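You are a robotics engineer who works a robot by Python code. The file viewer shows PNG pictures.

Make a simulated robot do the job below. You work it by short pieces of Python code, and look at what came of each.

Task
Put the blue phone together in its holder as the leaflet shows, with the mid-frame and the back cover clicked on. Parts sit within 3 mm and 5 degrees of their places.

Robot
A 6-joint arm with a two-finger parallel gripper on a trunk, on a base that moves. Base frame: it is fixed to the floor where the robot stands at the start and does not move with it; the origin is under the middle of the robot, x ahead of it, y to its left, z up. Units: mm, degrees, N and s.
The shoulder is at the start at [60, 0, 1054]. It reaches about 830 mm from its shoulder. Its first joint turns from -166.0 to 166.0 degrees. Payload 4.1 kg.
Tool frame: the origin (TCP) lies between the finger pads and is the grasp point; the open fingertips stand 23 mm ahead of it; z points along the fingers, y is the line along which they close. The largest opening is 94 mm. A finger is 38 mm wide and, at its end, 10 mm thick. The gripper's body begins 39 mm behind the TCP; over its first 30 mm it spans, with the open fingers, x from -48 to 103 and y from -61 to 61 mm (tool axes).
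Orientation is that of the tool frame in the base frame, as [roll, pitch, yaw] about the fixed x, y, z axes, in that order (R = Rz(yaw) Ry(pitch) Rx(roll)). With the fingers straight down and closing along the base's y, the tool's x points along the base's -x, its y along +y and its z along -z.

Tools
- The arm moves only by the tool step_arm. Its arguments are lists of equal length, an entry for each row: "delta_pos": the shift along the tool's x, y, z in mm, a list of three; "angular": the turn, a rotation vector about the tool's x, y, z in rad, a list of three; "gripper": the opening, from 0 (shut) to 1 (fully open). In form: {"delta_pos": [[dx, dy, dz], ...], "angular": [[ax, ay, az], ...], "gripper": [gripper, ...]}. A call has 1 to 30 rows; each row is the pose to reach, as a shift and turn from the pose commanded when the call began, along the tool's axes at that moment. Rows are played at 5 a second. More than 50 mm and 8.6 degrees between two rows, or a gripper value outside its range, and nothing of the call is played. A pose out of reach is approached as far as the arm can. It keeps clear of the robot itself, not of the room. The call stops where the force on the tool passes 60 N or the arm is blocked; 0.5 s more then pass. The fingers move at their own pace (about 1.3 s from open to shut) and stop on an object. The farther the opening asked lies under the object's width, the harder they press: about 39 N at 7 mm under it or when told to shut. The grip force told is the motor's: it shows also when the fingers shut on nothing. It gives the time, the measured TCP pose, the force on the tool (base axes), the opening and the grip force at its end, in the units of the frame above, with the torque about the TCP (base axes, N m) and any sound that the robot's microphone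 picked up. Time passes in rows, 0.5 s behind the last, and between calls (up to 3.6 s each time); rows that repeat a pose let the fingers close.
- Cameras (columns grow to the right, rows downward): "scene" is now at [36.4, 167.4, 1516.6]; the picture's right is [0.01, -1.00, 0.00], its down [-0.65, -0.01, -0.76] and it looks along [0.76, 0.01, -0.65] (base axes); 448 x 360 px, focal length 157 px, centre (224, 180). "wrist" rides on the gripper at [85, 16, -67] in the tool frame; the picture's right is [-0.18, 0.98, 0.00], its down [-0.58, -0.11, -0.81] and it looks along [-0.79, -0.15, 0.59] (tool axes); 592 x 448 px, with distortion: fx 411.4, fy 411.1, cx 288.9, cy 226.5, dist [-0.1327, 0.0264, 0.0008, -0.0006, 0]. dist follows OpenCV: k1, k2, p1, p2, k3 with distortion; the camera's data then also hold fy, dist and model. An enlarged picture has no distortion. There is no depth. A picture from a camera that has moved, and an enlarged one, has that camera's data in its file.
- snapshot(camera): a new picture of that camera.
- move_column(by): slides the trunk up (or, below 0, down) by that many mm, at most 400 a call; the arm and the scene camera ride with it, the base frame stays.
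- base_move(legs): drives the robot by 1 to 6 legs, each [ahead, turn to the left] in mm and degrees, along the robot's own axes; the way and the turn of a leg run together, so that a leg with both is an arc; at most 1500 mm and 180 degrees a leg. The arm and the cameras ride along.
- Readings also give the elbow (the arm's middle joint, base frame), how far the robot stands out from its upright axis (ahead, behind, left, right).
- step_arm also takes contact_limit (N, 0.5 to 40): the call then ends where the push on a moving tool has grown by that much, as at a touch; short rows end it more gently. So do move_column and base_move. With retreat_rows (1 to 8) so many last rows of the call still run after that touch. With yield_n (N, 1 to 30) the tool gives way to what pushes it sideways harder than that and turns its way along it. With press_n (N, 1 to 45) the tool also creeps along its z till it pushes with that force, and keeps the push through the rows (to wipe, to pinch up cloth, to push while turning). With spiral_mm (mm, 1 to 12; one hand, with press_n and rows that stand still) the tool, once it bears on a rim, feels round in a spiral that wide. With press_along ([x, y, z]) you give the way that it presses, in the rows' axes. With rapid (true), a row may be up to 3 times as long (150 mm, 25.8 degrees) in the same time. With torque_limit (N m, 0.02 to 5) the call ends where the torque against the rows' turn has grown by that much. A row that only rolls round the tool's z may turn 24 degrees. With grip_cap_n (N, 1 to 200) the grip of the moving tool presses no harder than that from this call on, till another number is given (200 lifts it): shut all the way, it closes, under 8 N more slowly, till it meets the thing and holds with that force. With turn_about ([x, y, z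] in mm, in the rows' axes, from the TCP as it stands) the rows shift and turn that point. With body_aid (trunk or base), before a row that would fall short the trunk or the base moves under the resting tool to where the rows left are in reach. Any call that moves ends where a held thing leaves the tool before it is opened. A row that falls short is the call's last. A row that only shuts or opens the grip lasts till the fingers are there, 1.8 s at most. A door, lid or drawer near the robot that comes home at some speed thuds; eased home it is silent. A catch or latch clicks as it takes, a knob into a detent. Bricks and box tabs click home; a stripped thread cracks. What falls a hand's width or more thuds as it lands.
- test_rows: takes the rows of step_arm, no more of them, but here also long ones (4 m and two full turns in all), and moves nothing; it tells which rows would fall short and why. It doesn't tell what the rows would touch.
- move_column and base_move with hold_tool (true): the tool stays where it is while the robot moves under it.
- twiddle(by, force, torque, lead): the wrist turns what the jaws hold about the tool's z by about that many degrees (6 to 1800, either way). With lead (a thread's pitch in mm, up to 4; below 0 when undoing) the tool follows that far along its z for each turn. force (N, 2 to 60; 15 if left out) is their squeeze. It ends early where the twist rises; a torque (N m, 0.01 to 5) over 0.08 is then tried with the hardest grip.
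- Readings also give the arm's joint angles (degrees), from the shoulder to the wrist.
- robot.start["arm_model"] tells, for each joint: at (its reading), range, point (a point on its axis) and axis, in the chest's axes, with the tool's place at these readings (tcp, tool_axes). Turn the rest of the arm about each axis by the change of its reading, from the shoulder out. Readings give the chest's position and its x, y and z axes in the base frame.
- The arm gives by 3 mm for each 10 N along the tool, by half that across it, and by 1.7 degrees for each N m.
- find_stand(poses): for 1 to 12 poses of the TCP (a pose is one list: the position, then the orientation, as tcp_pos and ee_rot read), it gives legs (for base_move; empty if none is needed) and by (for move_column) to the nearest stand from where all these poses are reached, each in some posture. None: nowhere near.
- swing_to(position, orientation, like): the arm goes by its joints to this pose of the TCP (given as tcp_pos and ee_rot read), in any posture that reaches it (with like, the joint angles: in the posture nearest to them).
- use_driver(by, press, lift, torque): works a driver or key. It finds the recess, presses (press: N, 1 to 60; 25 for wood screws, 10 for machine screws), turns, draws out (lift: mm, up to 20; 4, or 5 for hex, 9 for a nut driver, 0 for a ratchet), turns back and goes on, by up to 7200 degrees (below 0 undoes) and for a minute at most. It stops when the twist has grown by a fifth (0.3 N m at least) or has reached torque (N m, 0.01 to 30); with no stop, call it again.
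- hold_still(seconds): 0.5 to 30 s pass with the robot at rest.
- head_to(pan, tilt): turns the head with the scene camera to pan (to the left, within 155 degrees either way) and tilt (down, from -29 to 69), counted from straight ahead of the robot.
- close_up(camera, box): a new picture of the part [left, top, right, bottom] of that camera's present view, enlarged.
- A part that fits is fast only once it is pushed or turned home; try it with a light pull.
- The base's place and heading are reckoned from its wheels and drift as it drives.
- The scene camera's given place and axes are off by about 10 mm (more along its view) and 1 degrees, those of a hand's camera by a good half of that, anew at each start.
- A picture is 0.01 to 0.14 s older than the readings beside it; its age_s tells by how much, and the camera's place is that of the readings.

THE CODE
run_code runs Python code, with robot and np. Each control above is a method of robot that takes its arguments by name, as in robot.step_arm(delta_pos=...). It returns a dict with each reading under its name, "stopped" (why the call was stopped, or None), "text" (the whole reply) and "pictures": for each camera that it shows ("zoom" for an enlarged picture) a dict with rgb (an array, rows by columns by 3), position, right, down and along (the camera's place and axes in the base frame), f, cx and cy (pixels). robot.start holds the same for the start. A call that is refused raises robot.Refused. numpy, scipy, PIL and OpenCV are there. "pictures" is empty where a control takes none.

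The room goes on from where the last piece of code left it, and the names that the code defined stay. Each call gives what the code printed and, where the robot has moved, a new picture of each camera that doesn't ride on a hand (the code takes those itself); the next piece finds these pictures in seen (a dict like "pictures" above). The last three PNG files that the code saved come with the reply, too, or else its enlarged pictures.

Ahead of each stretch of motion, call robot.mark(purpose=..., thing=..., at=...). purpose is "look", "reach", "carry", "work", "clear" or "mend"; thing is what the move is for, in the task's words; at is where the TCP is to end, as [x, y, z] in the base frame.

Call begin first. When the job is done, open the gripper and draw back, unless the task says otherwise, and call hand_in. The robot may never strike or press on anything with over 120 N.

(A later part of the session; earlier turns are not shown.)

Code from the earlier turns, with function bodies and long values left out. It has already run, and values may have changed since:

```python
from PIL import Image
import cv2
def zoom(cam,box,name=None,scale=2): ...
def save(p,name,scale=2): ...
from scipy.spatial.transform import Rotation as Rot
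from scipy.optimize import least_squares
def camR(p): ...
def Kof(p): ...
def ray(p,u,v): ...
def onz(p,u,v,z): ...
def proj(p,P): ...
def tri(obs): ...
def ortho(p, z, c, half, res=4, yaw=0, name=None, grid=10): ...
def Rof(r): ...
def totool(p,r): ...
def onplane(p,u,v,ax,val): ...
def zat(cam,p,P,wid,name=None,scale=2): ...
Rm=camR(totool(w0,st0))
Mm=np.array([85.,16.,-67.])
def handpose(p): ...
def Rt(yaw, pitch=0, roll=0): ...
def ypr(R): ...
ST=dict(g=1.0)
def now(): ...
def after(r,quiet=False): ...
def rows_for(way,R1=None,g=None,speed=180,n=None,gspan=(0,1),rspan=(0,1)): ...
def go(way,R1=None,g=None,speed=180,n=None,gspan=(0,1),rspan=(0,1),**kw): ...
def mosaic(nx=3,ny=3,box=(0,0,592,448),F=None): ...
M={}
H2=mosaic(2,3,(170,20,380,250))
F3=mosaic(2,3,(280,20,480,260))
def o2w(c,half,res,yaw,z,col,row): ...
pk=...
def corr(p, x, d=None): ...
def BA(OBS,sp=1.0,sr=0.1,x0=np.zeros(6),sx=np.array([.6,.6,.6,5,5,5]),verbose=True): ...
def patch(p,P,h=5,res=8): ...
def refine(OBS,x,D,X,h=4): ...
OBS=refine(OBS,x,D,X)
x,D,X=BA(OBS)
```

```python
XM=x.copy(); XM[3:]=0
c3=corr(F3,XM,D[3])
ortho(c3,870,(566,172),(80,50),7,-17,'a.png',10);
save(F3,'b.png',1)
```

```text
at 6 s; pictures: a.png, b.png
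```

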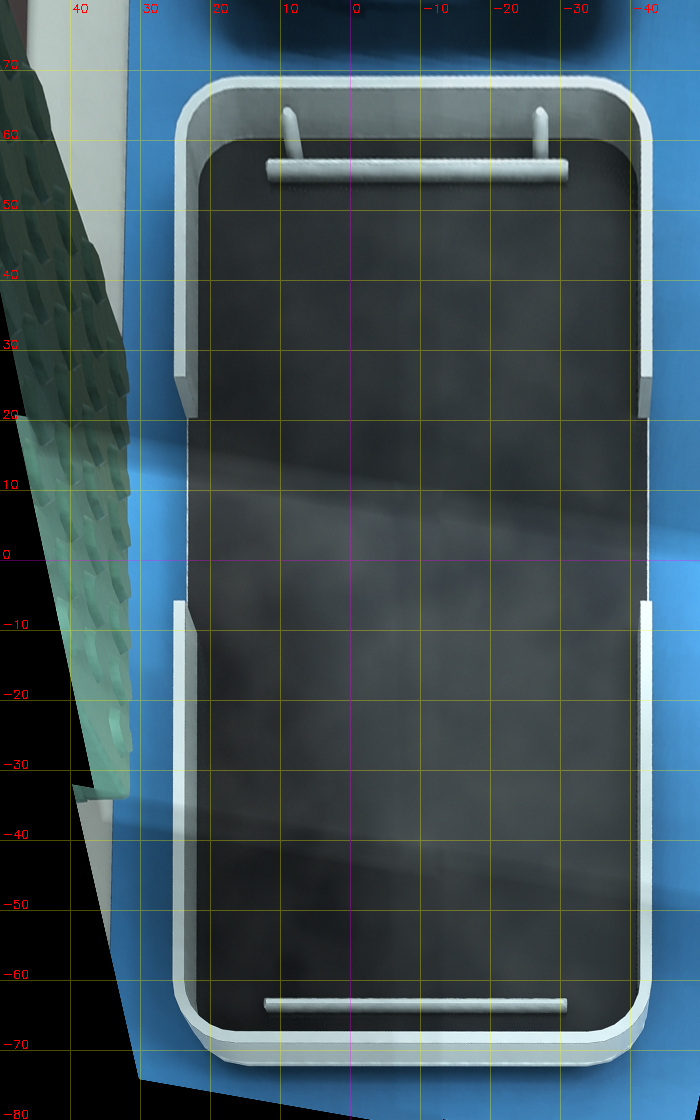

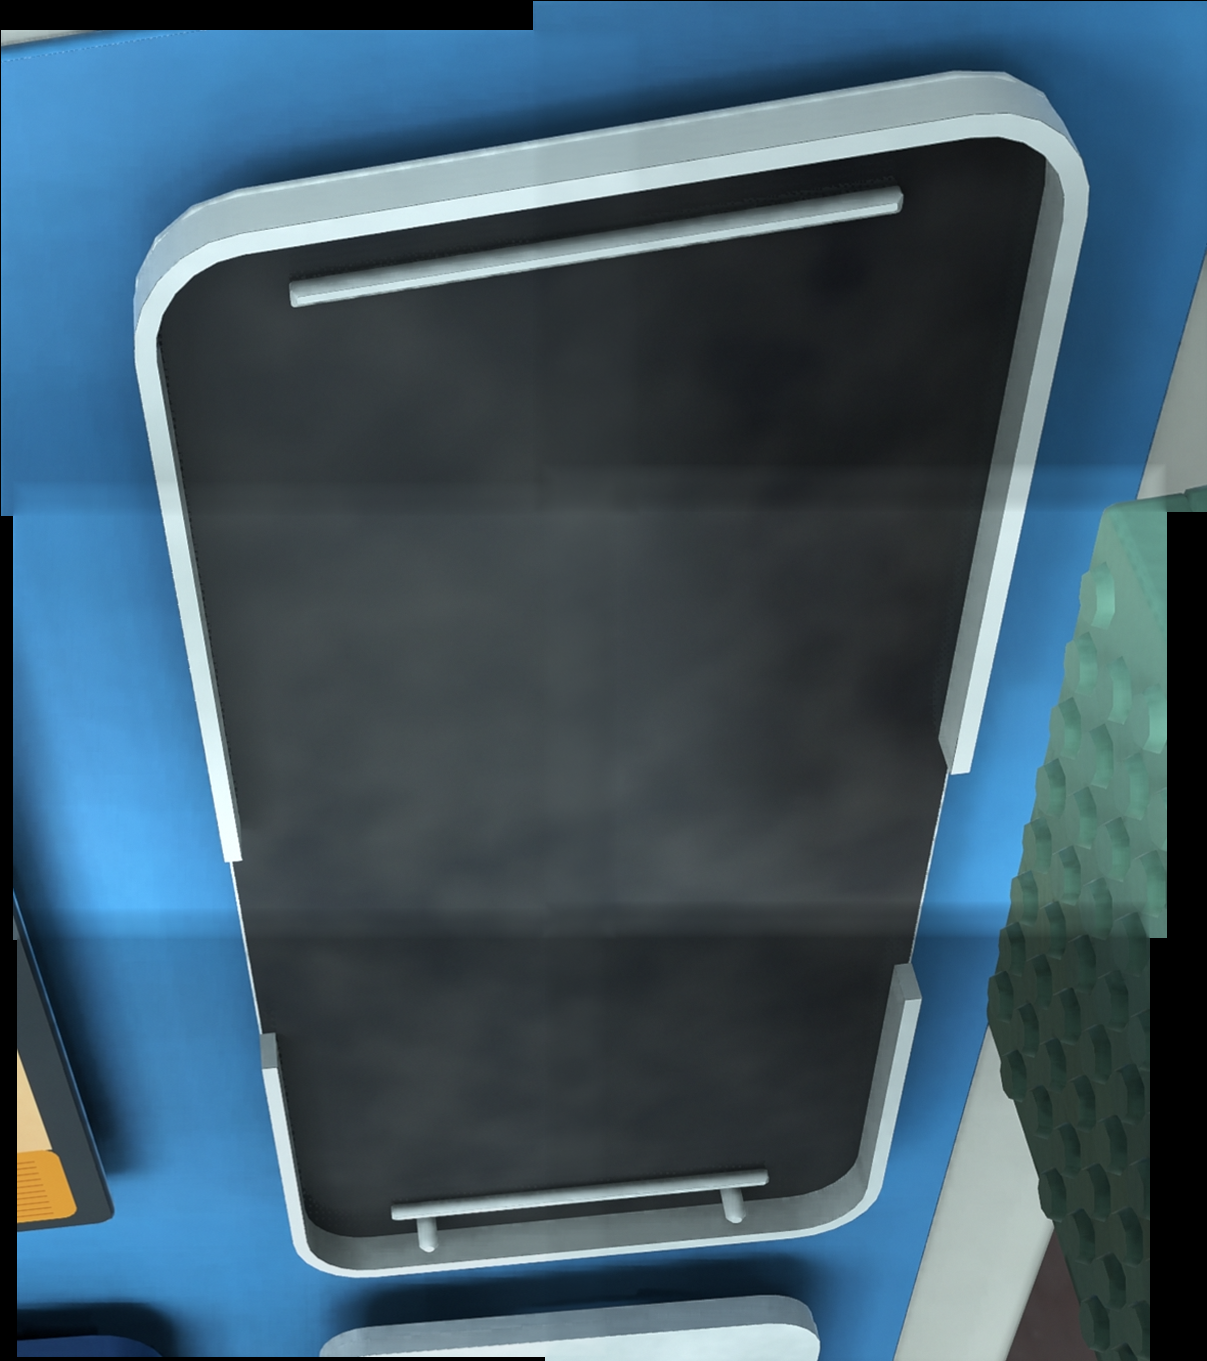

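```python
FG={}
def fingers():
    return dict(L=zoom('wrist',[85,140,245,261]),R=zoom('wrist',[370,90,530,211]),g=ST['r']['grip_width'])
FG[3]=fingers()
def loc(c,yaw,a,b,z):
    cs,sn=np.cos(np.radians(yaw)),np.sin(np.radians(yaw)); return np.array([c[0]+cs*a-sn*b,c[1]+sn*a+cs*b,z])
T=loc((563.4,163.4),-17.1,-12,-2.9,915)
print(T)
go([T],Rt(-17.1),g=84/94.4,speed=150)
M[4]=mosaic(); save(M[4],'a.png',0.7); FG[4]=fingers()
save(np.hstack([FG[3]['L']['rgb'],FG[4]['L']['rgb']]),'b.png',1.3)
save(np.hstack([FG[3]['R']['rgb'],FG[4]['R']['rgb']]),'c.png',1.3)
```

```text
[551.08 164.16 915.  ]
t: 7.1 | tcp_pos: [553.7, 164.5, 914.7] | ee_rot: [-179.8, 0.2, 162.6] | contact_force: [0.2, 0.3, -0.2] | torque: [0.02, 0.0, 0.02] | grip_width: 83.9 | grip_force: 0.0
   hand [552.64 164.81 913.97] [-17.44   0.24  -0.06]
at 7 s; pictures: scene, a.png, b.png, c.png
```

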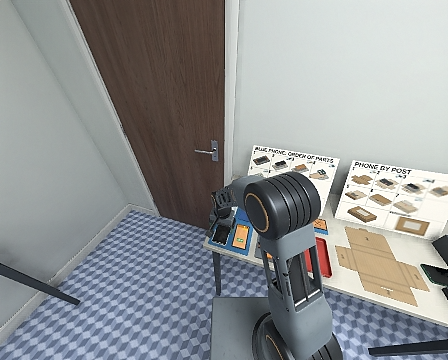

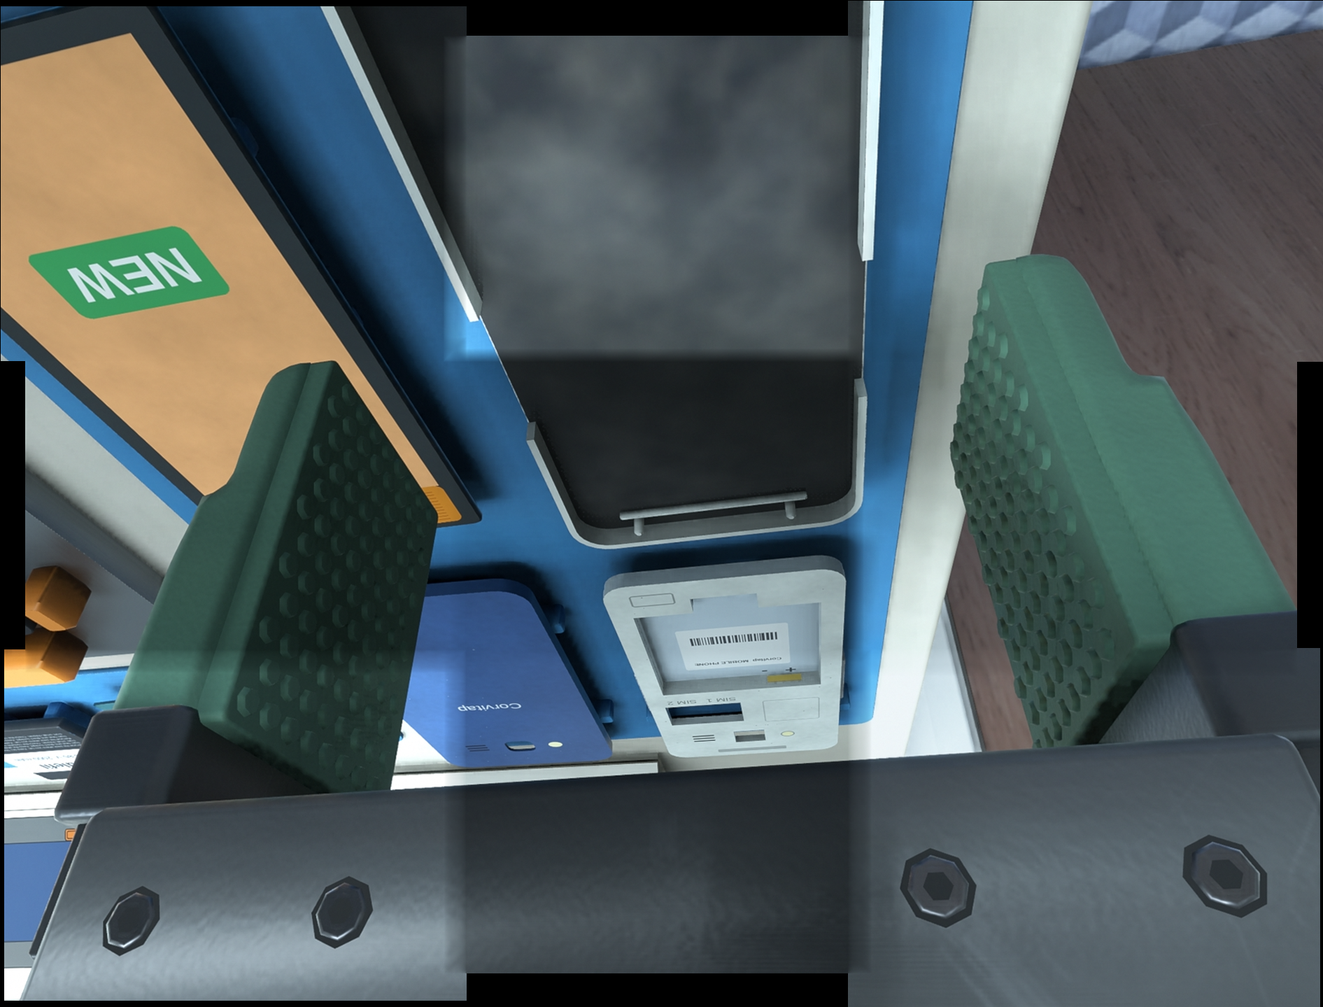

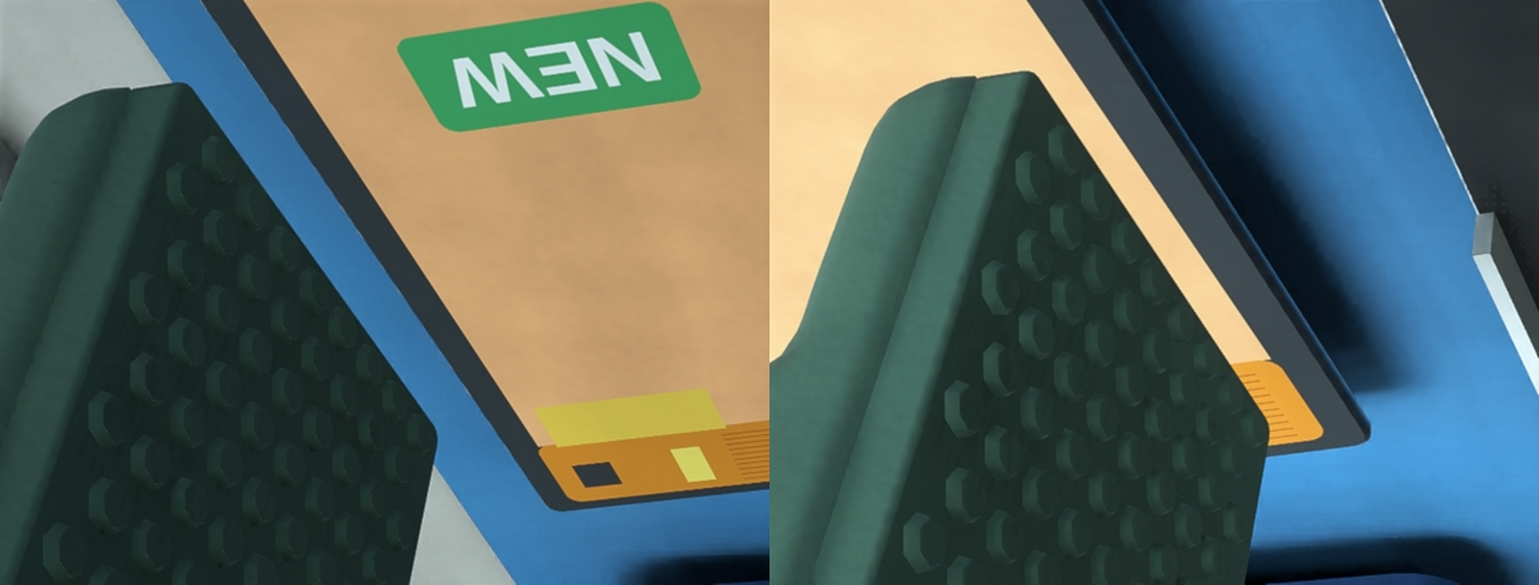

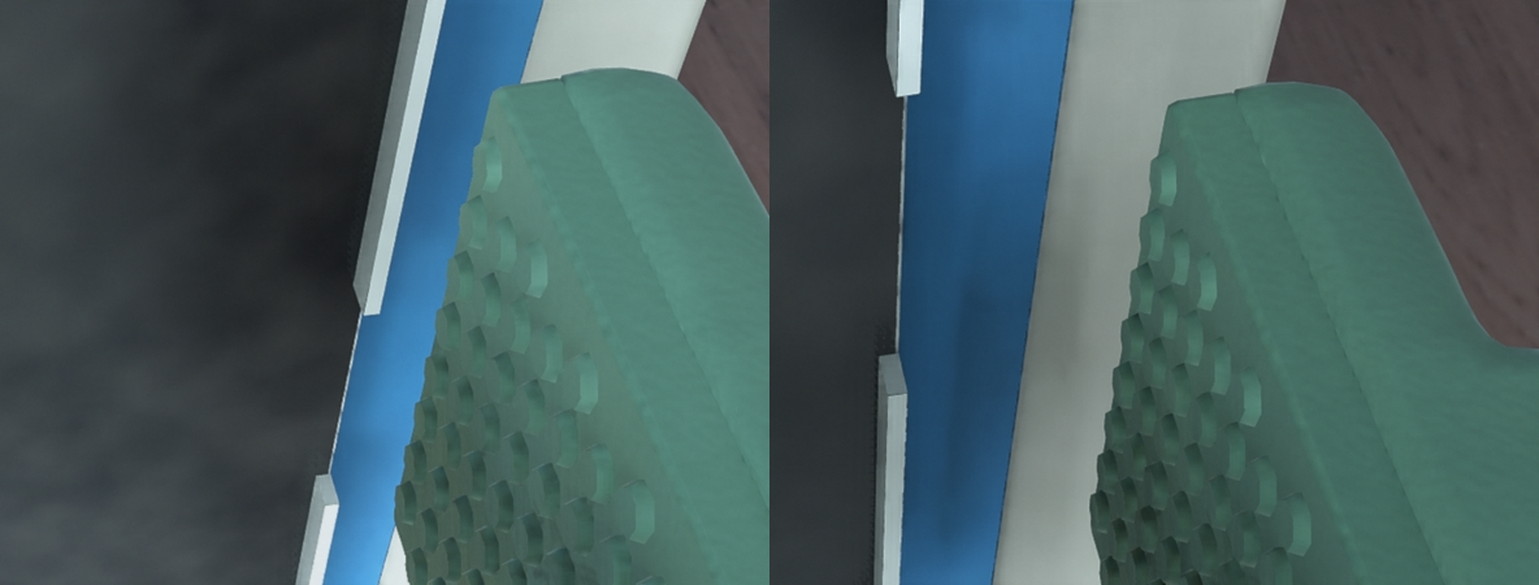

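```python
def intool(p,x=None):
    x=XM if x is None else x
    q=dict(p); Rc=Rot.from_rotvec(np.radians(x[:3])).as_matrix()@Rm; q['position']=Mm+x[3:]; q['right'],q['down'],q['along']=Rc.T; return q
def shifted(p,d): q=dict(p); q['position']=p['position']+np.array(d); return q
def gray(p):
    g=np.log(p['rgb'].astype(np.float32)[...,1]+10); g=cv2.GaussianBlur(g,(0,0),1)-cv2.GaussianBlur(g,(0,0),5); return g
def match(pa,pb,uv,guess,h=16,s=6,fn=gray):
    A,B=fn(pa),fn(pb); u,v=int(uv[0]),int(uv[1]); gu,gv=int(guess[0]),int(guess[1])
    T=A[v-h:v+h+1,u-h:u+h+1]; I=B[gv-h-s:gv+h+s+1,gu-h-s:gu+h+s+1]
    c=cv2.matchTemplate(I,T,cv2.TM_CCOEFF_NORMED); i,j=np.unravel_index(c[1:-1,1:-1].argmax(),(2*s-1,2*s-1)); i+=1;j+=1
    di=.5*(c[i-1,j]-c[i+1,j])/(c[i-1,j]-2*c[i,j]+c[i+1,j]); dj=.5*(c[i,j-1]-c[i,j+1])/(c[i,j-1]-2*c[i,j]+c[i,j+1])
    return (u+.5,v+.5),(gu+j+dj-s+.5,gv+i+di-s+.5),c[i,j]
for side,sg,lst in (('L',1,[((178,186),(1028,176)),((142,296),(994,287)),((100,418),(958,409)),((58,549),(918,541)),((178,263),(1029,254)),((216,307),(1062,298)),((288,456),(1130,449))]),
                    ('R',-1,[((490,165),(1163,180)),((538,268),(1207,282)),((587,384),(1250,398)),((642,511),(1298,524)),((505,242),(1178,256)),((478,466),(1160,478))])):
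    for a,b in lst:
        ua,ub,c=match(FG[3][side],FG[4][side],np.array(a)/1.3,((b[0]-769.6)/1.3,b[1]/1.3))
        print(side,round(float(c),2),tri([(intool(FG[3][side]),*ua),(shifted(intool(FG[4][side]),[0,-sg*5.25,0]),*ub)]))
for side,sg,lst in (('L',1,[((130,88),(976,77)),((437,438),(1269,431))]),('R',-1,[((562,77),(1235,92)),((395,517),(1090,527))])):
    for a,b in lst: print(side,tri([(intool(FG[3][side]),a[0]/1.3,a[1]/1.3),(shifted(intool(FG[4][side]),[0,-sg*5.25,0]),(b[0]-769.6)/1.3,b[1]/1.3)]))
F4=mosaic(2,2,(195,90,400,250)); save(F4,'a.png',1)
def planeimg(p,O,ex,ey,half,res):
    W=int(2*half[0]*res);H=int(2*half[1]*res)
    a=(np.arange(W)+.5)/res-half[0]; b=(np.arange(H)+.5)/res-half[1]; A,B=np.meshgrid(a,b)
    P=np.array(O)+A.reshape(-1,1)*np.array(ex)+B.reshape(-1,1)*np.array(ey)
    uv=proj(p,P).reshape(H,W,2).astype(np.float32)-.5
    return cv2.remap(p['rgb'],uv[...,0],uv[...,1],cv2.INTER_CUBIC)
a=planeimg(intool(M[4]),(0,-42+2.9,0),(1,0,0),(0,0,1),(30,30),10); b=planeimg(intool(M[4]),(0,42+2.9,0),(1,0,0),(0,0,1),(30,30),10)
save(np.hstack([(a*2.0).clip(0,255).astype(np.uint8),b]),'b.png',1)
```

```text
L 0.97 (array([ 10.26, -47.41,  12.71]), [0.0, 0.0])
L 0.96 (array([ 10.26, -47.31,   3.98]), [0.0, 0.0])
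L 0.98 (array([ 10.38, -47.33,  -4.98]), [0.0, 0.0])
L 0.97 (array([ 10.4 , -47.17, -13.63]), [0.0, 0.0])
L 0.94 (array([  8.11, -47.44,   8.33]), [0.0, 0.0])
L 0.9 (array([  3.1 , -47.74,   8.93]), [0.0, 0.0])
L 0.83 (array([ -6.35, -46.48,   3.74]), [0.1, 0.1])
R 0.46 (array([11.4 , 50.96, 14.92]), [0.2, 0.2])
R 0.9 (array([ 9.35, 52.03,  8.04]), [0.0, 0.0])
R 0.92 (array([ 9.53, 51.93, -0.91]), [0.0, 0.0])
R 0.93 (array([ 9.43, 51.98, -9.48]), [0.0, 0.0])
R 0.78 (array([ 6.76, 52.17, 13.11]), [0.0, 0.0])
R 0.34 (array([-5.52, 51.27,  7.11]), [0.2, 0.2])
L (array([ 11.92, -51.82,  20.45]), [0.0, 0.0])
L (array([-27.28, -48.08,  20.14]), [0.0, 0.0])
R (array([12.6 , 55.94, 19.7 ]), [0.0, 0.0])
R (array([-23.85,  51.56,  17.84]), [0.1, 0.1])
at 7 s; pictures: a.png, b.png
```

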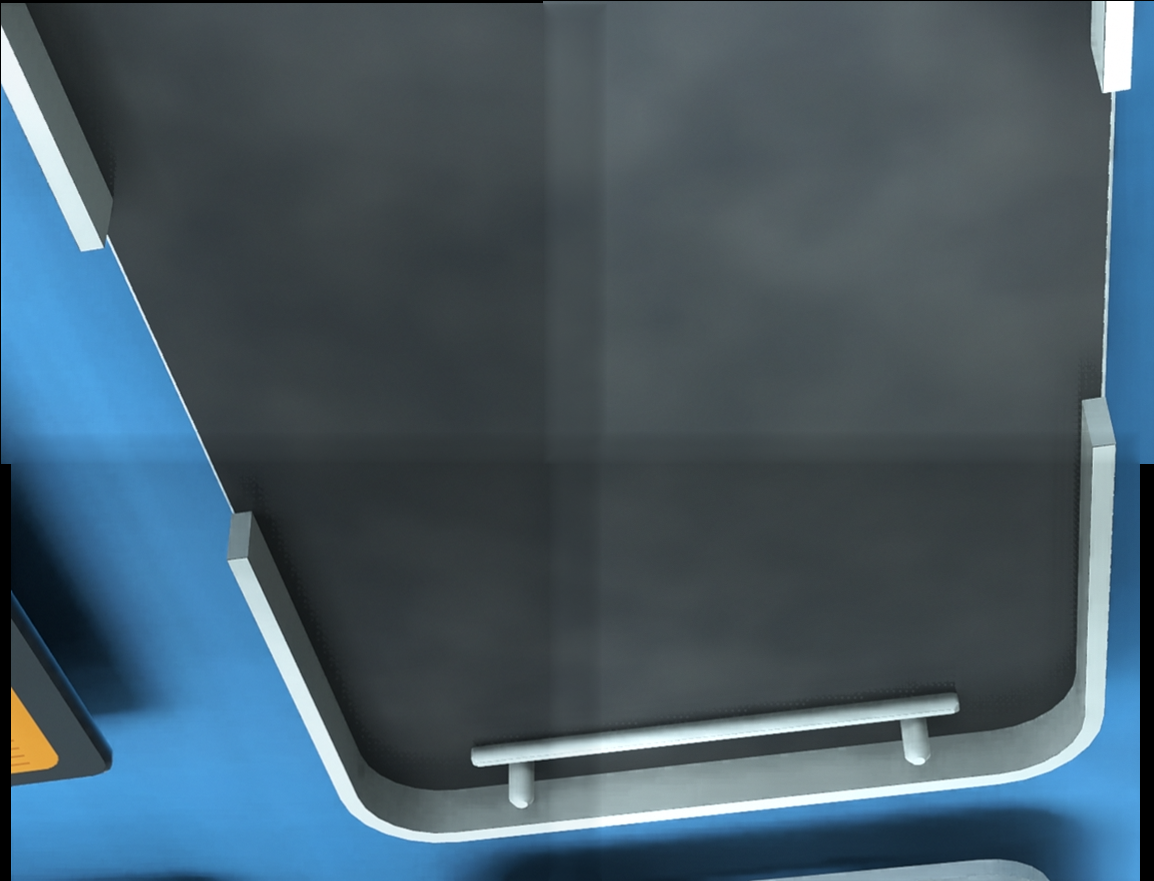

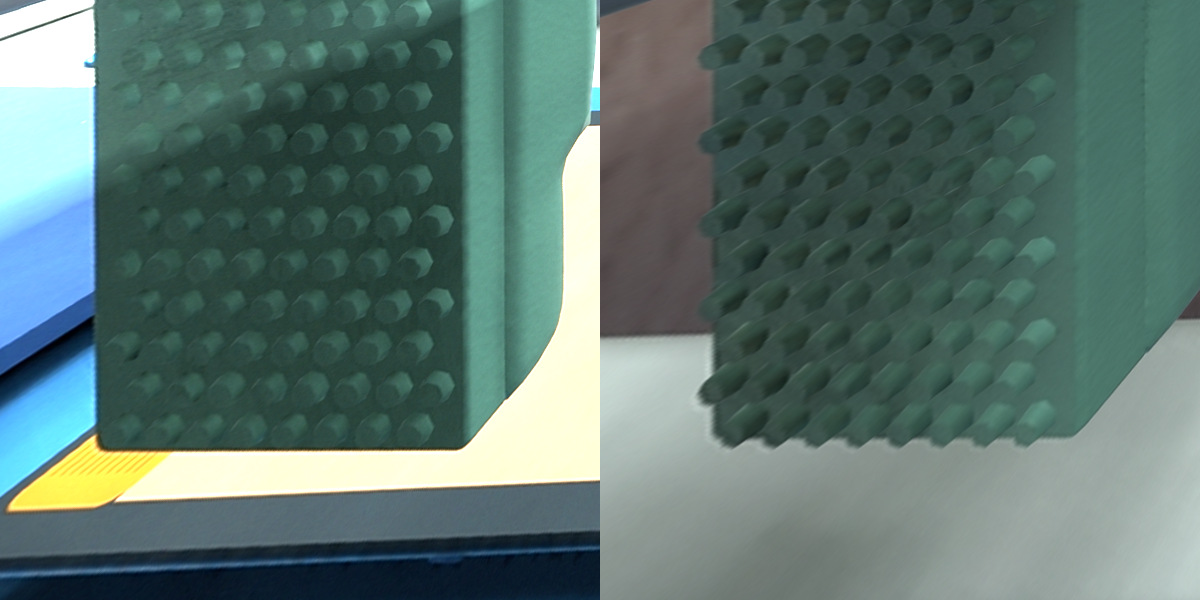

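```python
XM[3:]=[4.6,-2.8,5.0]
def addobs(v,p,d,scale=1):
    for k,(u_,v_) in d.items():
        OBS[v,k]=np.array([(u_/scale-p['cx'])/p['f']*M[v]['f']+M[v]['cx'],(v_/scale-p['cy'])/p['f']*M[v]['f']+M[v]['cy']])
nm=['fRno','fRni','fRfo','fRfi','fRbo','fRbi','fLni','fLno','fLfi','fLfo','fLbi','fLbo','fpR','fpL']
addobs(4,F4,dict(zip(nm,[(81,251),(104,248),(228,560),(247,558),(233,514),(252,512),(1103,93),(1130,89),(1092,446),(1115,444),(1082,400),(1104,397),(522,806),(919,763)])))
addobs(3,F3,dict(zip(nm,[(225,862),(242,860),(263,1068),(277,1066),(260,1035),(275,1033),(949,774),(969,772),(903,1000),(921,998),(894,965),(911,963),(430,1251),(737,1221)])))
for k in ('bar','corv','flash','rect','cNL'): OBS[4,k]=proj(corr(M[4],x),X[k])[0]
SX=np.array([.6,.6,.6,.01,.01,.01])
x,D,X=BA(OBS,x0=np.r_[0,0,0,XM[3:]],sx=SX,sp=.5)
OBS=refine(OBS,x,D,{k:X[k] for k in ('bar','corv','flash','rect','cNL')})
x,D,X=BA(OBS,x0=np.r_[0,0,0,XM[3:]],sx=SX,sp=.5); XM=x.copy()
def toloc(c,yaw,P):
    P=np.array(P); cs,sn=np.cos(np.radians(yaw)),np.sin(np.radians(yaw)); d=P[...,:2]-np.array(c[:2]); return np.stack([cs*d[...,0]+sn*d[...,1],-sn*d[...,0]+cs*d[...,1],P[...,2]],-1)
for k in X: print(k,X[k],toloc((558.2,162.1),-17.1,X[k]) if k in nm else '')
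c2=corr(H2,XM,D[2])
for uv in [(165,245),(1050,181),(437,1188),(981,1163)]: print(onz(c2,*uv,X['sNL'][2]))
```

```text
mount [-0.05 -0.37 -0.27  4.6  -2.8   5.  ] +- [0.21 0.35 0.21 0.01 0.01 0.01] rms px 0.820785703696985 max 7.826955393884149
1 [ 0.05  0.01  0.06  0.06  0.07 -0.01]
2 [-0.06 -0.12 -0.08  0.06 -0.15 -0.11]
3 [-0.16  0.17 -0.01 -0.63  0.96  0.29]
4 [ 0.18 -0.04  0.04  0.45 -0.78 -0.16]
poor bar 1 0.8097939
poor bar 3 0.98943084
poor rect 3 0.97920996
poor cNL 2 0.987729
poor cNL 3 0.98526657
mount [-0.16 -0.24 -0.19  4.6  -2.8   5.  ] +- [0.21 0.35 0.21 0.01 0.01 0.01] rms px 0.7540605750774272 max 4.68181786131007
1 [0.04 0.01 0.06 0.03 0.01 0.07]
2 [-0.04 -0.12 -0.06  0.15 -0.01 -0.21]
3 [-0.09  0.1   0.11 -0.57  0.7   0.19]
4 [ 0.1   0.   -0.1   0.33 -0.7  -0.05]
bar [683.26 121.61 860.71] 
brin [ 656.5 -156.8  863.4] 
cNL [484.38 120.12 862.14] 
cNR [469.28  67.92 862.22] 
chip [574.16  44.12 861.78] 
corv [687.03  27.61 863.1 ] 
fLbi [596.2  186.49 857.15] [ 29.15  34.48 857.15]
fLbo [596.33 188.14 857.47] [ 28.78  36.1  857.47]
fLfi [596.81 186.4  861.52] [ 29.76  34.58 861.52]
fLfo [596.94 188.1  861.91] [ 29.38  36.24 861.91]
fLni [564.95 196.08 861.83] [ -3.54  34.46 861.83]
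fLno [565.06 197.73 862.31] [ -3.92  36.07 862.31]
fRbi [574.86 123.75 859.12] [ 27.2  -31.75 859.12]
fRbo [574.49 122.14 858.99] [ 27.31 -33.4  858.99]
fRfi [574.82 123.74 863.97] [ 27.16 -31.77 863.97]
fRfo [574.18 122.37 864.14] [ 26.96 -33.28 864.14]
fRni [543.6  133.28 864.23] [ -5.48 -31.84 864.23]
fRno [543.12 131.71 864.19] [ -5.47 -33.48 864.19]
flash [728.92  27.88 862.99] 
fpL [627.86 161.27 863.32] [ 66.83  19.69 863.32]
fpR [616.08 126.56 864.09] [ 65.77 -16.95 864.09]
lens [668.96 -76.79 865.05] 
pad [577.89  57.53 861.75] 
plus [ 673.26 -143.89  863.39] 
rect [644.1  114.16 864.97] 
sFR [ 576.3  -113.92  860.12] 
sNL [445.    20.44 861.17] 
sh [672.72 -57.06 861.86] 
[418.24 -62.73 861.17]
[445.06  20.44 861.17]
[ 574.9  -113.13  861.17]
[601.7  -29.93 861.17]
at 7 s; pictures: none, as the robot has not moved
```

```python
for v,d in pk.items():
    for k,(c_,r_) in d.items(): OBS[v,k]=proj(M[v],o2w((610,20),(190,240),2.5,-17,840,c_,r_))[0]
for k in list(OBS):
    if k[1]=='sh' or (k[0]==4 and k[1] not in nm): del OBS[k]
addobs(4,M[4],dict(bar=(734,639),corv=(490,707),flash=(555,744),rect=(651,600),cNL=(131,34),new=(133,274)),0.7)
addobs(3,M[3],dict(new=(462,359)),0.7)
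X0=np.r_[0,0,0,XM[3:]]
x,D,X=BA(OBS,x0=X0,sx=SX,sp=1.5,sr=.2)
OBS=refine(OBS,x,D,{k:X[k] for k in X if k not in nm},h=6)
x,D,X=BA(OBS,x0=X0,sx=SX,sp=1.5,sr=.2)
for k in X: print(k,X[k],toloc((558.2,162.1),-17.1,X[k]) if k in nm else '',[np.round(proj(corr(M[v],x,D[v]),X[k])[0]-OBS[v,k],1) for v in D if (v,k) in OBS])
```

```text
mount [ 0.02 -0.33 -0.19  4.6  -2.8   5.  ] +- [0.31 0.47 0.33 0.01 0.01 0.01] rms px 0.24094837635572136 max 1.6083808233311925
1 [ 0.12 -0.    0.01  0.1   0.03 -0.16]
2 [-0.03 -0.14 -0.06 -0.21 -0.05  0.22]
3 [-0.03  0.08  0.04 -0.36  0.98  0.2 ]
4 [-0.05  0.05  0.03  0.47 -0.97 -0.26]
poor lens 1 0.6065077
poor lens 2 0.60248536
mount [-0.29 -0.19 -0.22  4.6  -2.8   5.  ] +- [0.31 0.46 0.33 0.01 0.01 0.01] rms px 0.15940346413796855 max 0.6237288903352409
1 [ 0.05  0.03 -0.03  0.17  0.12 -0.33]
2 [ 0.    0.01  0.04 -0.43 -0.08  0.8 ]
3 [ 0.06 -0.07  0.08 -0.46  0.74 -0.01]
4 [-0.09  0.01 -0.07  0.73 -0.79 -0.44]
bar [684.6  123.19 860.16]  [array([0., 0.]), array([-0.1, -0.1]), array([0.1, 0.1])]
brin [ 656.28 -155.97  862.82]  [array([0. , 0.1]), array([-0. , -0.1])]
cNL [484.98 120.83 860.87]  [array([ 0. , -0.4]), array([ 0.1, -0.1]), array([-0. ,  0.3])]
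cNR [469.44  68.86 861.62]  [array([0. , 0.6]), array([-0.1, -0.4])]
chip [574.23  45.11 861.48]  [array([ 0. , -0.1]), array([-0.1, -0.1]), array([0.1, 0.1])]
corv [686.53  30.29 863.23]  [array([-0. ,  0.1]), array([ 0.2, -0.1]), array([-0.2, -0. ])]
fLbi [592.03 187.23 860.94] [ 24.95  33.96 860.94] [array([ 0. , -0.1]), array([-0. ,  0.1])]
fLbo [592.02 188.84 861.36] [ 24.47  35.5  861.36] [array([-0.1,  0.1]), array([ 0. , -0.1])]
fLfi [592.62 187.13 865.16] [ 25.54  34.05 865.16] [array([ 0.2, -0.4]), array([-0.1,  0.3])]
fLfo [592.59 188.79 865.68] [ 25.02  35.63 865.68] [array([-0.,  0.]), array([ 0., -0.])]
fLni [562.3  196.46 864.91] [ -6.19  34.05 864.91] [array([-0. ,  0.1]), array([ 0., -0.])]
fLno [562.36 198.07 865.41] [ -6.6   35.6  865.41] [array([-0.2,  0.3]), array([ 0.1, -0.2])]
fRbi [573.9  124.94 860.19] [ 25.93 -30.9  860.19] [array([-0.,  0.]), array([ 0., -0.])]
fRbo [573.54 123.34 860.06] [ 26.06 -32.54 860.06] [array([ 0.1, -0.3]), array([-0. ,  0.2])]
fRfi [573.92 124.88 864.92] [ 25.97 -30.95 864.92] [array([-0.1,  0.6]), array([ 0.1, -0.4])]
fRfo [573.32 123.5  865.06] [ 25.8  -32.45 865.06] [array([-0.1,  0.4]), array([ 0. , -0.3])]
fRni [543.16 134.21 865.04] [ -6.18 -31.08 865.04] [array([-0.1,  0.2]), array([ 0. , -0.1])]
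fRno [542.69 132.65 864.98] [ -6.16 -32.71 864.98] [array([-0.,  0.]), array([ 0., -0.])]
flash [727.9   30.47 863.21]  [array([0. , 0.2]), array([ 0.1, -0.1]), array([-0.1, -0. ])]
fpL [624.33 162.47 865.74] [ 63.1   19.8  865.74] [array([-0. ,  0.1]), array([ 0. , -0.1])]
fpR [614.35 127.86 865.34] [ 63.74 -16.22 865.34] [array([ 0. , -0.4]), array([-0. ,  0.3])]
lens [669.19 -75.86 864.28]  [array([-0.1, -0.3]), array([ 0., -0.]), array([0.1, 0.2])]
new [510.03  85.96 860.89]  [array([ 0. , -0.1]), array([-0.,  0.])]
pad [577.97  58.49 861.53]  [array([-0.1, -0. ]), array([ 0. , -0.3]), array([0. , 0.2])]
plus [ 673.21 -143.09  862.7 ]  [array([0., 0.]), array([-0., -0.])]
rect [643.54 115.75 865.12]  [array([0. , 0.2]), array([ 0.1, -0.1]), array([-0.1,  0. ])]
sFR [ 575.85 -113.14  859.99]  [array([0.1, 0.1]), array([-0.1, -0.1])]
sNL [445.37  20.99 859.89]  [array([0. , 0.1]), array([-0. , -0.1])]
at 7 s; pictures: none, as the robot has not moved
```

```python
XM=x.copy()
c2=corr(H2,XM,D[2])
sc_=np.array([onz(c2,*uv,860) for uv in [(165,245),(1050,181),(437,1188),(981,1163)]]); print(sc_)
HC=sc_.mean(0); d=(sc_[2]+sc_[3]-sc_[0]-sc_[1]); HY=np.degrees(np.arctan2(d[1],d[0])); print(HC,HY,toloc(HC,HY,sc_))
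for nme,uvs in dict(neartop=[(443,311),(764,290),(456,412),(767,391)],postNR=[(256,579),(300,578),(272,658),(318,655)],postNL=[(966,533),(1013,532),(963,617),(1009,615)],postFR=[(402,1093),(438,1091),(414,1138),(447,1137)],fartop=[(603,1208),(808,1199),(607,1245),(808,1237)],pad=[(640,462),(700,1134),(481,820),(845,800)]).items():
    print(nme)
    for z in ((866,867,868) if nme=='pad' else (870,872,874)): print('  ',z,[toloc(HC,HY,onz(c2,*uv,z))[:2].round(1).tolist() for uv in uvs])
a=ortho(c2,872,HC,(98,56),5.5,HY,'a.png',10)
```

```text
[[ 418.27  -62.99  860.  ]
 [ 445.27   21.01  860.  ]
 [ 575.76 -113.1   860.  ]
 [ 602.84  -29.37  860.  ]]
[510.54 -46.11 860.  ] -17.689130045644433 [[-82.78 -44.12 860.  ]
 [-82.57  44.12 860.  ]
 [ 82.5  -44.   860.  ]
 [ 82.85  44.   860.  ]]
neartop
   870 [[-79.6, -15.9], [-79.3, 15.6], [-68.2, -16.4], [-68.1, 15.4]]
   872 [[-80.8, -15.6], [-80.6, 15.6], [-69.5, -16.1], [-69.5, 15.4]]
   874 [[-82.1, -15.2], [-81.8, 15.6], [-70.9, -15.7], [-70.8, 15.4]]
postNR
   870 [[-48.9, -41.7], [-48.6, -36.9], [-37.7, -42.5], [-37.7, -37.2]]
   872 [[-50.5, -41.1], [-50.2, -36.3], [-39.3, -41.9], [-39.4, -36.6]]
   874 [[-52.0, -40.5], [-51.8, -35.8], [-41.0, -41.3], [-41.1, -36.1]]
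postNL
   870 [[-48.8, 36.2], [-48.6, 41.3], [-37.3, 36.3], [-37.2, 41.4]]
   872 [[-50.4, 36.0], [-50.1, 41.0], [-39.0, 36.1], [-38.9, 41.2]]
   874 [[-52.0, 35.8], [-51.7, 40.7], [-40.7, 35.8], [-40.6, 40.9]]
postFR
   870 [[44.3, -42.2], [44.2, -36.9], [55.3, -42.3], [55.5, -37.4]]
   872 [[41.7, -41.6], [41.7, -36.3], [52.6, -41.7], [52.8, -36.8]]
   874 [[39.1, -41.0], [39.1, -35.8], [50.0, -41.1], [50.1, -36.3]]
fartop
   870 [[76.0, -16.1], [76.2, 16.0], [86.5, -16.5], [86.9, 15.8]]
   872 [[73.1, -15.7], [73.3, 16.0], [83.5, -16.2], [83.9, 15.7]]
   874 [[70.2, -15.4], [70.4, 16.0], [80.5, -15.8], [80.9, 15.7]]
pad
   866 [[-57.8, 1.6], [63.2, 0.1], [-6.0, -23.3], [-5.8, 22.9]]
   867 [[-58.5, 1.6], [61.9, 0.1], [-7.0, -23.1], [-6.8, 22.8]]
   868 [[-59.2, 1.7], [60.5, 0.2], [-8.0, -22.9], [-7.8, 22.8]]
at 7 s; pictures: a.png
```

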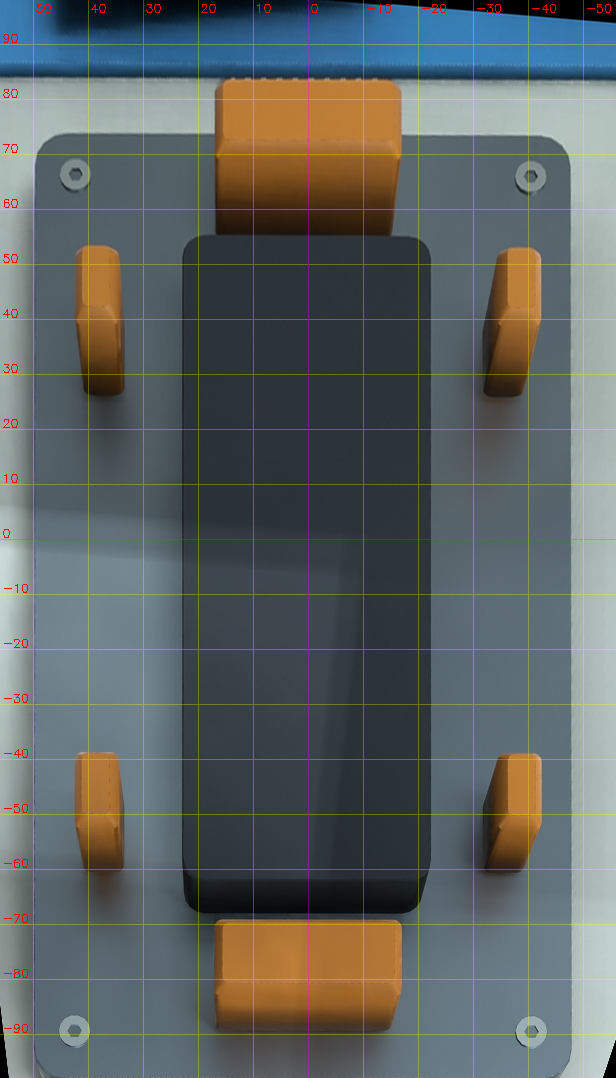

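```python
def truehand(v):
    P,R=handpose(M[v]); d=D[v]; return P+d[3:],Rot.from_rotvec(np.radians(d[:3])).as_matrix()@R
FC=loc((558.2,162.1),-17.1,-0.4,1.5,865.1)
T=loc(FC,-17.0,-10,0,880.7)-D[4][3:]
print(T)
robot.mark(purpose='reach',thing='front frame of the blue phone',at=T.tolist())
go([T],Rt(-17.0),speed=70)
M[5]=mosaic(); save(M[5],'a.png',0.7)
ortho(corr(M[5],XM),865.1-D[4][5],FC-D[4][3:],(80,60),6,-17,'b.png');
```

```text
[547.96 167.36 881.14]
t: 8.4 | tcp_pos: [549.6, 165.6, 883.7] | ee_rot: [179.6, 0.2, 163.2] | contact_force: [0.0, -0.2, -0.6] | torque: [-0.03, 0.0, 0.0] | grip_width: 83.9 | grip_force: 0.1
   hand [549.67 164.03 883.08] [-16.9    0.2    0.46]
at 8 s; pictures: scene, a.png, b.png
```

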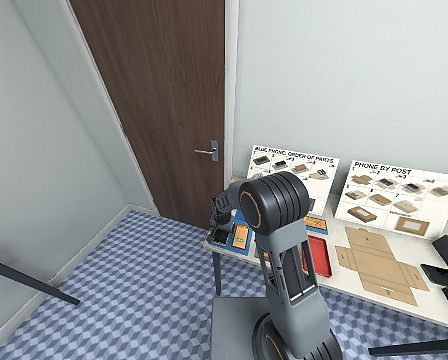

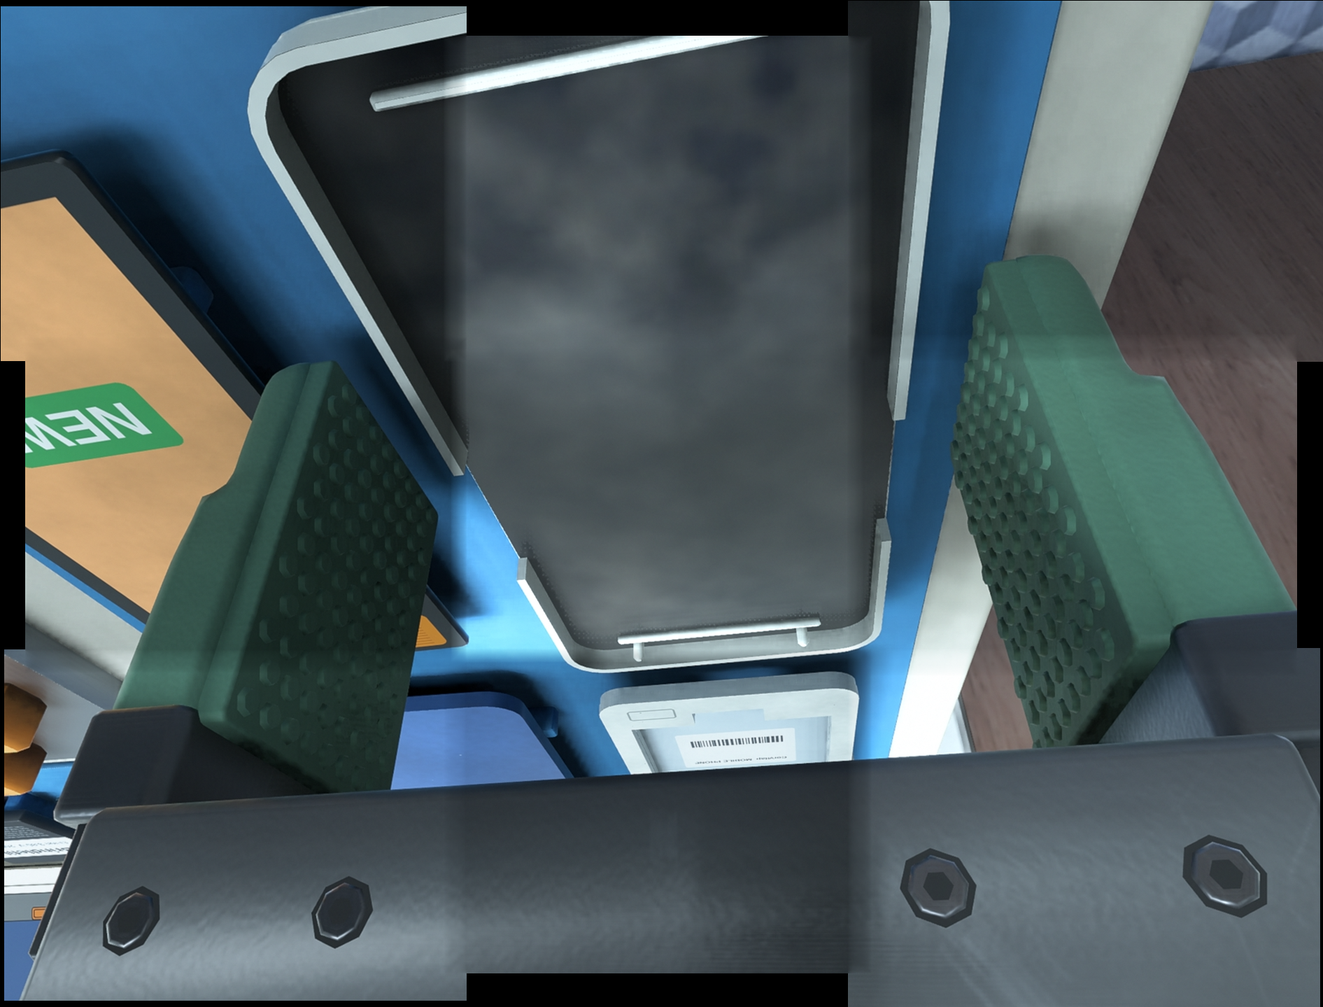

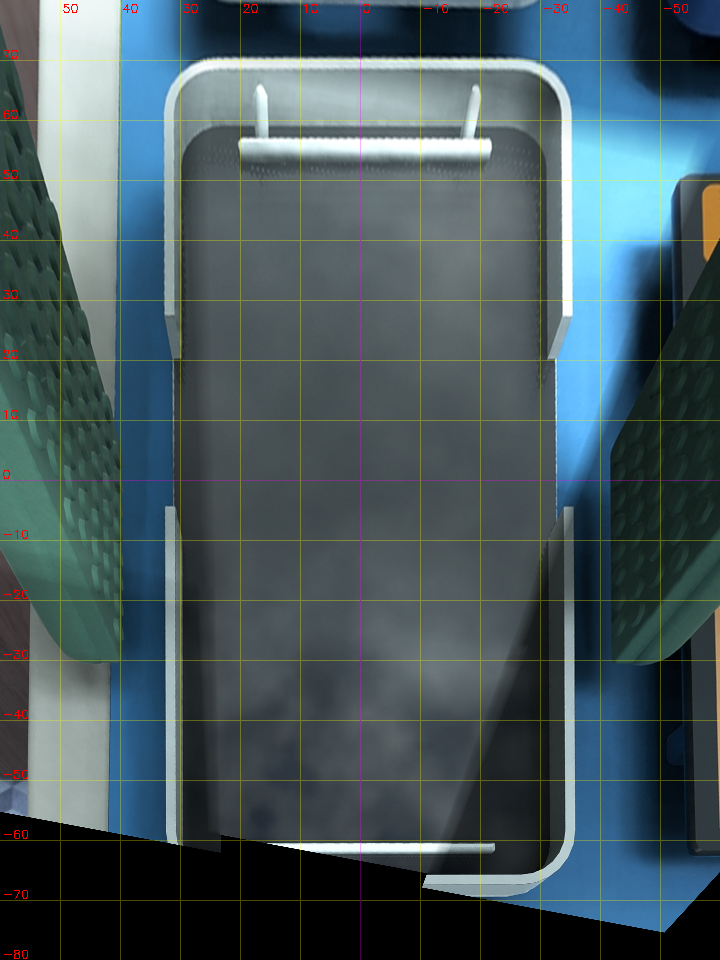

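```python
from scipy.ndimage import map_coordinates, gaussian_filter1d
def edgepts(p,A,B,w=5,n=30,pol=0,ch=None,mode='step',sig=1.0):
    # A,B pixel ends (continuous coords); returns subpixel edge points. pol>0: brighter to the normal's side
    A,B=np.array(A,float),np.array(B,float); t=(B-A)/np.linalg.norm(B-A); nn=np.array([-t[1],t[0]])
    C=A+np.outer(np.linspace(0,1,n),B-A); s=np.arange(-w-3,w+3.01,.25)
    if '_f' not in p: p['_f']=np.sqrt(p['rgb'].astype(np.float32))*16
    im=p['_f']; H,W=im.shape[:2]; out=[]
    for c in C:
        G=c+s[:,None,None]*nn+np.array([-2,-1,0,1,2.])[None,:,None]*t-.5
        if G.min()<1 or G[...,0].max()>W-2 or G[...,1].max()>H-2: continue
        pr=np.stack([map_coordinates(im[...,k],[G[...,1],G[...,0]],order=1).mean(1) for k in range(3)],1)
        if pr.max(1).min()<1: continue
        if ch is not None: pr=(pr@np.array(ch,float))[:,None]
        if mode=='step':
            d=gaussian_filter1d(pr,4*sig,axis=0,order=1); m=np.linalg.norm(d,axis=1) if pol==0 else pol*d.sum(1)
        else: m=gaussian_filter1d(pr,4*sig,axis=0,order=2).sum(1)
        i=12+m[12:-12].argmax()
        if i==12 or i==len(m)-13: continue
        o=.5*(m[i-1]-m[i+1])/(m[i-1]-2*m[i]+m[i+1]-1e-12); out.append(c+(s[i]+.25*o)*nn)
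    out=np.array(out).reshape(-1,2)
    if len(out)>5:
        a=(out-A)@t;b=(out-A)@nn; best=None
        rs=np.random.RandomState(0)
        for _ in range(60):
            i,j=rs.choice(len(a),2,replace=False); k=abs(b-(b[i]+(b[j]-b[i])/(a[j]-a[i])*(a-a[i])))<.7
            if best is None or k.sum()>best.sum(): best=k
        out=out[best]
    return out
def draw(p,sets,name,scale=1,crop=None,r=1):
    im=cv2.resize(p['rgb'],None,fx=scale,fy=scale,interpolation=cv2.INTER_AREA if scale<1 else cv2.INTER_CUBIC)
    cols=[(255,0,0),(255,255,0),(0,255,0),(255,0,255)]
    for j,S in enumerate(sets):
        for u,v in S:
            if abs(u)<1e4 and abs(v)<1e4: cv2.circle(im,(int(u*scale),int(v*scale)),r,cols[j%4],-1)
    if crop: im=im[int(crop[1]*scale):int(crop[3]*scale),int(crop[0]*scale):int(crop[2]*scale)]
    Image.fromarray(im).save(name)
lines=[]
for v,spec in ((2,[(0,(306,372),(406,512),'step'),(2,(409,530),(361,780),'step'),(1,(110,809),(1260,735),'step'),(2,(276,374),(160,705),'step'),(2,(1065,258),(1215,600),'step')]),
               (3,[(0,(306,372),(406,512),'step'),(2,(409,530),(361,780),'step'),(1,(110,809),(1260,735),'step'),(2,(276,374),(160,705),'step'),(2,(1065,258),(1215,600),'step')]),
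               (4,[(0,(339,368),(434,508),'step'),(2,(436,525),(392,780),'step'),(2,(308,370),(202,700),'step'),(2,(1022,265),(1162,615),'step')]),
               (5,[(0,(339,368),(434,508),'step'),(2,(436,525),(392,780),'step'),(2,(308,370),(202,700),'step'),(2,(1022,265),(1162,615),'step')])):
    S=[]
    for ax,a,b,md in spec:
        e=edgepts(M[v],np.array(a)/.7,np.array(b)/.7,6,60,mode=md); S.append(e)
        q=intool(M[v],np.zeros(6)); dirs=np.array([ray(q,*u)[1] for u in e]); nrm=np.linalg.svd(dirs)[2][-1]; nrm*=np.sign(nrm[1] if ax!=1 else nrm[0])
        lines.append((v,ax,nrm)); print(v,ax,len(e),np.round(nrm,4).tolist(),round(np.degrees(nrm[ax]),3))
    if v in(3,5): draw(M[v],S,'a%d.png'%v,.7)
s=least_squares(lambda r:[np.degrees((Rot.from_rotvec(np.radians(r)).apply(n))[ax]) for v,ax,n in lines],np.zeros(3),loss='soft_l1',f_scale=.03); print(s.x,s.fun)
```

```text
2 0 60 [0.0041, 0.8049, 0.5934] 0.236
2 2 55 [-0.493, 0.87, 0.0068] 0.391
2 1 47 [0.3221, -0.0027, 0.9467] -0.157
2 2 51 [-0.6771, 0.7358, 0.0077] 0.443
2 2 27 [0.4824, 0.876, 0.0005] 0.027
3 0 60 [0.0042, 0.8049, 0.5934] 0.242
3 2 56 [-0.493, 0.87, 0.0067] 0.386
3 1 52 [0.3221, -0.0028, 0.9467] -0.161
3 2 53 [-0.677, 0.7359, 0.0076] 0.433
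3 2 21 [0.482, 0.8762, 0.0001] 0.003
4 0 60 [0.0041, 0.8281, 0.5605] 0.234
4 2 58 [-0.4616, 0.887, 0.0059] 0.336
4 2 60 [-0.6472, 0.7623, 0.0071] 0.405
4 2 35 [0.4295, 0.903, -0.0021] -0.121
5 0 60 [0.0044, 0.828, 0.5607] 0.25
5 2 53 [-0.4619, 0.8869, 0.0052] 0.296
5 2 60 [-0.6472, 0.7623, 0.0069] 0.395
5 2 31 [0.4304, 0.9027, -0.0007] -0.039
[-0.18 -0.43 -0.01] [-0.01  0.03  0.01  0.02  0.08 -0.    0.02  0.    0.01  0.05  0.   -0.02 -0.01 -0.1   0.02 -0.06 -0.02 -0.01]
at 8 s; pictures: a3.png, a5.png
```

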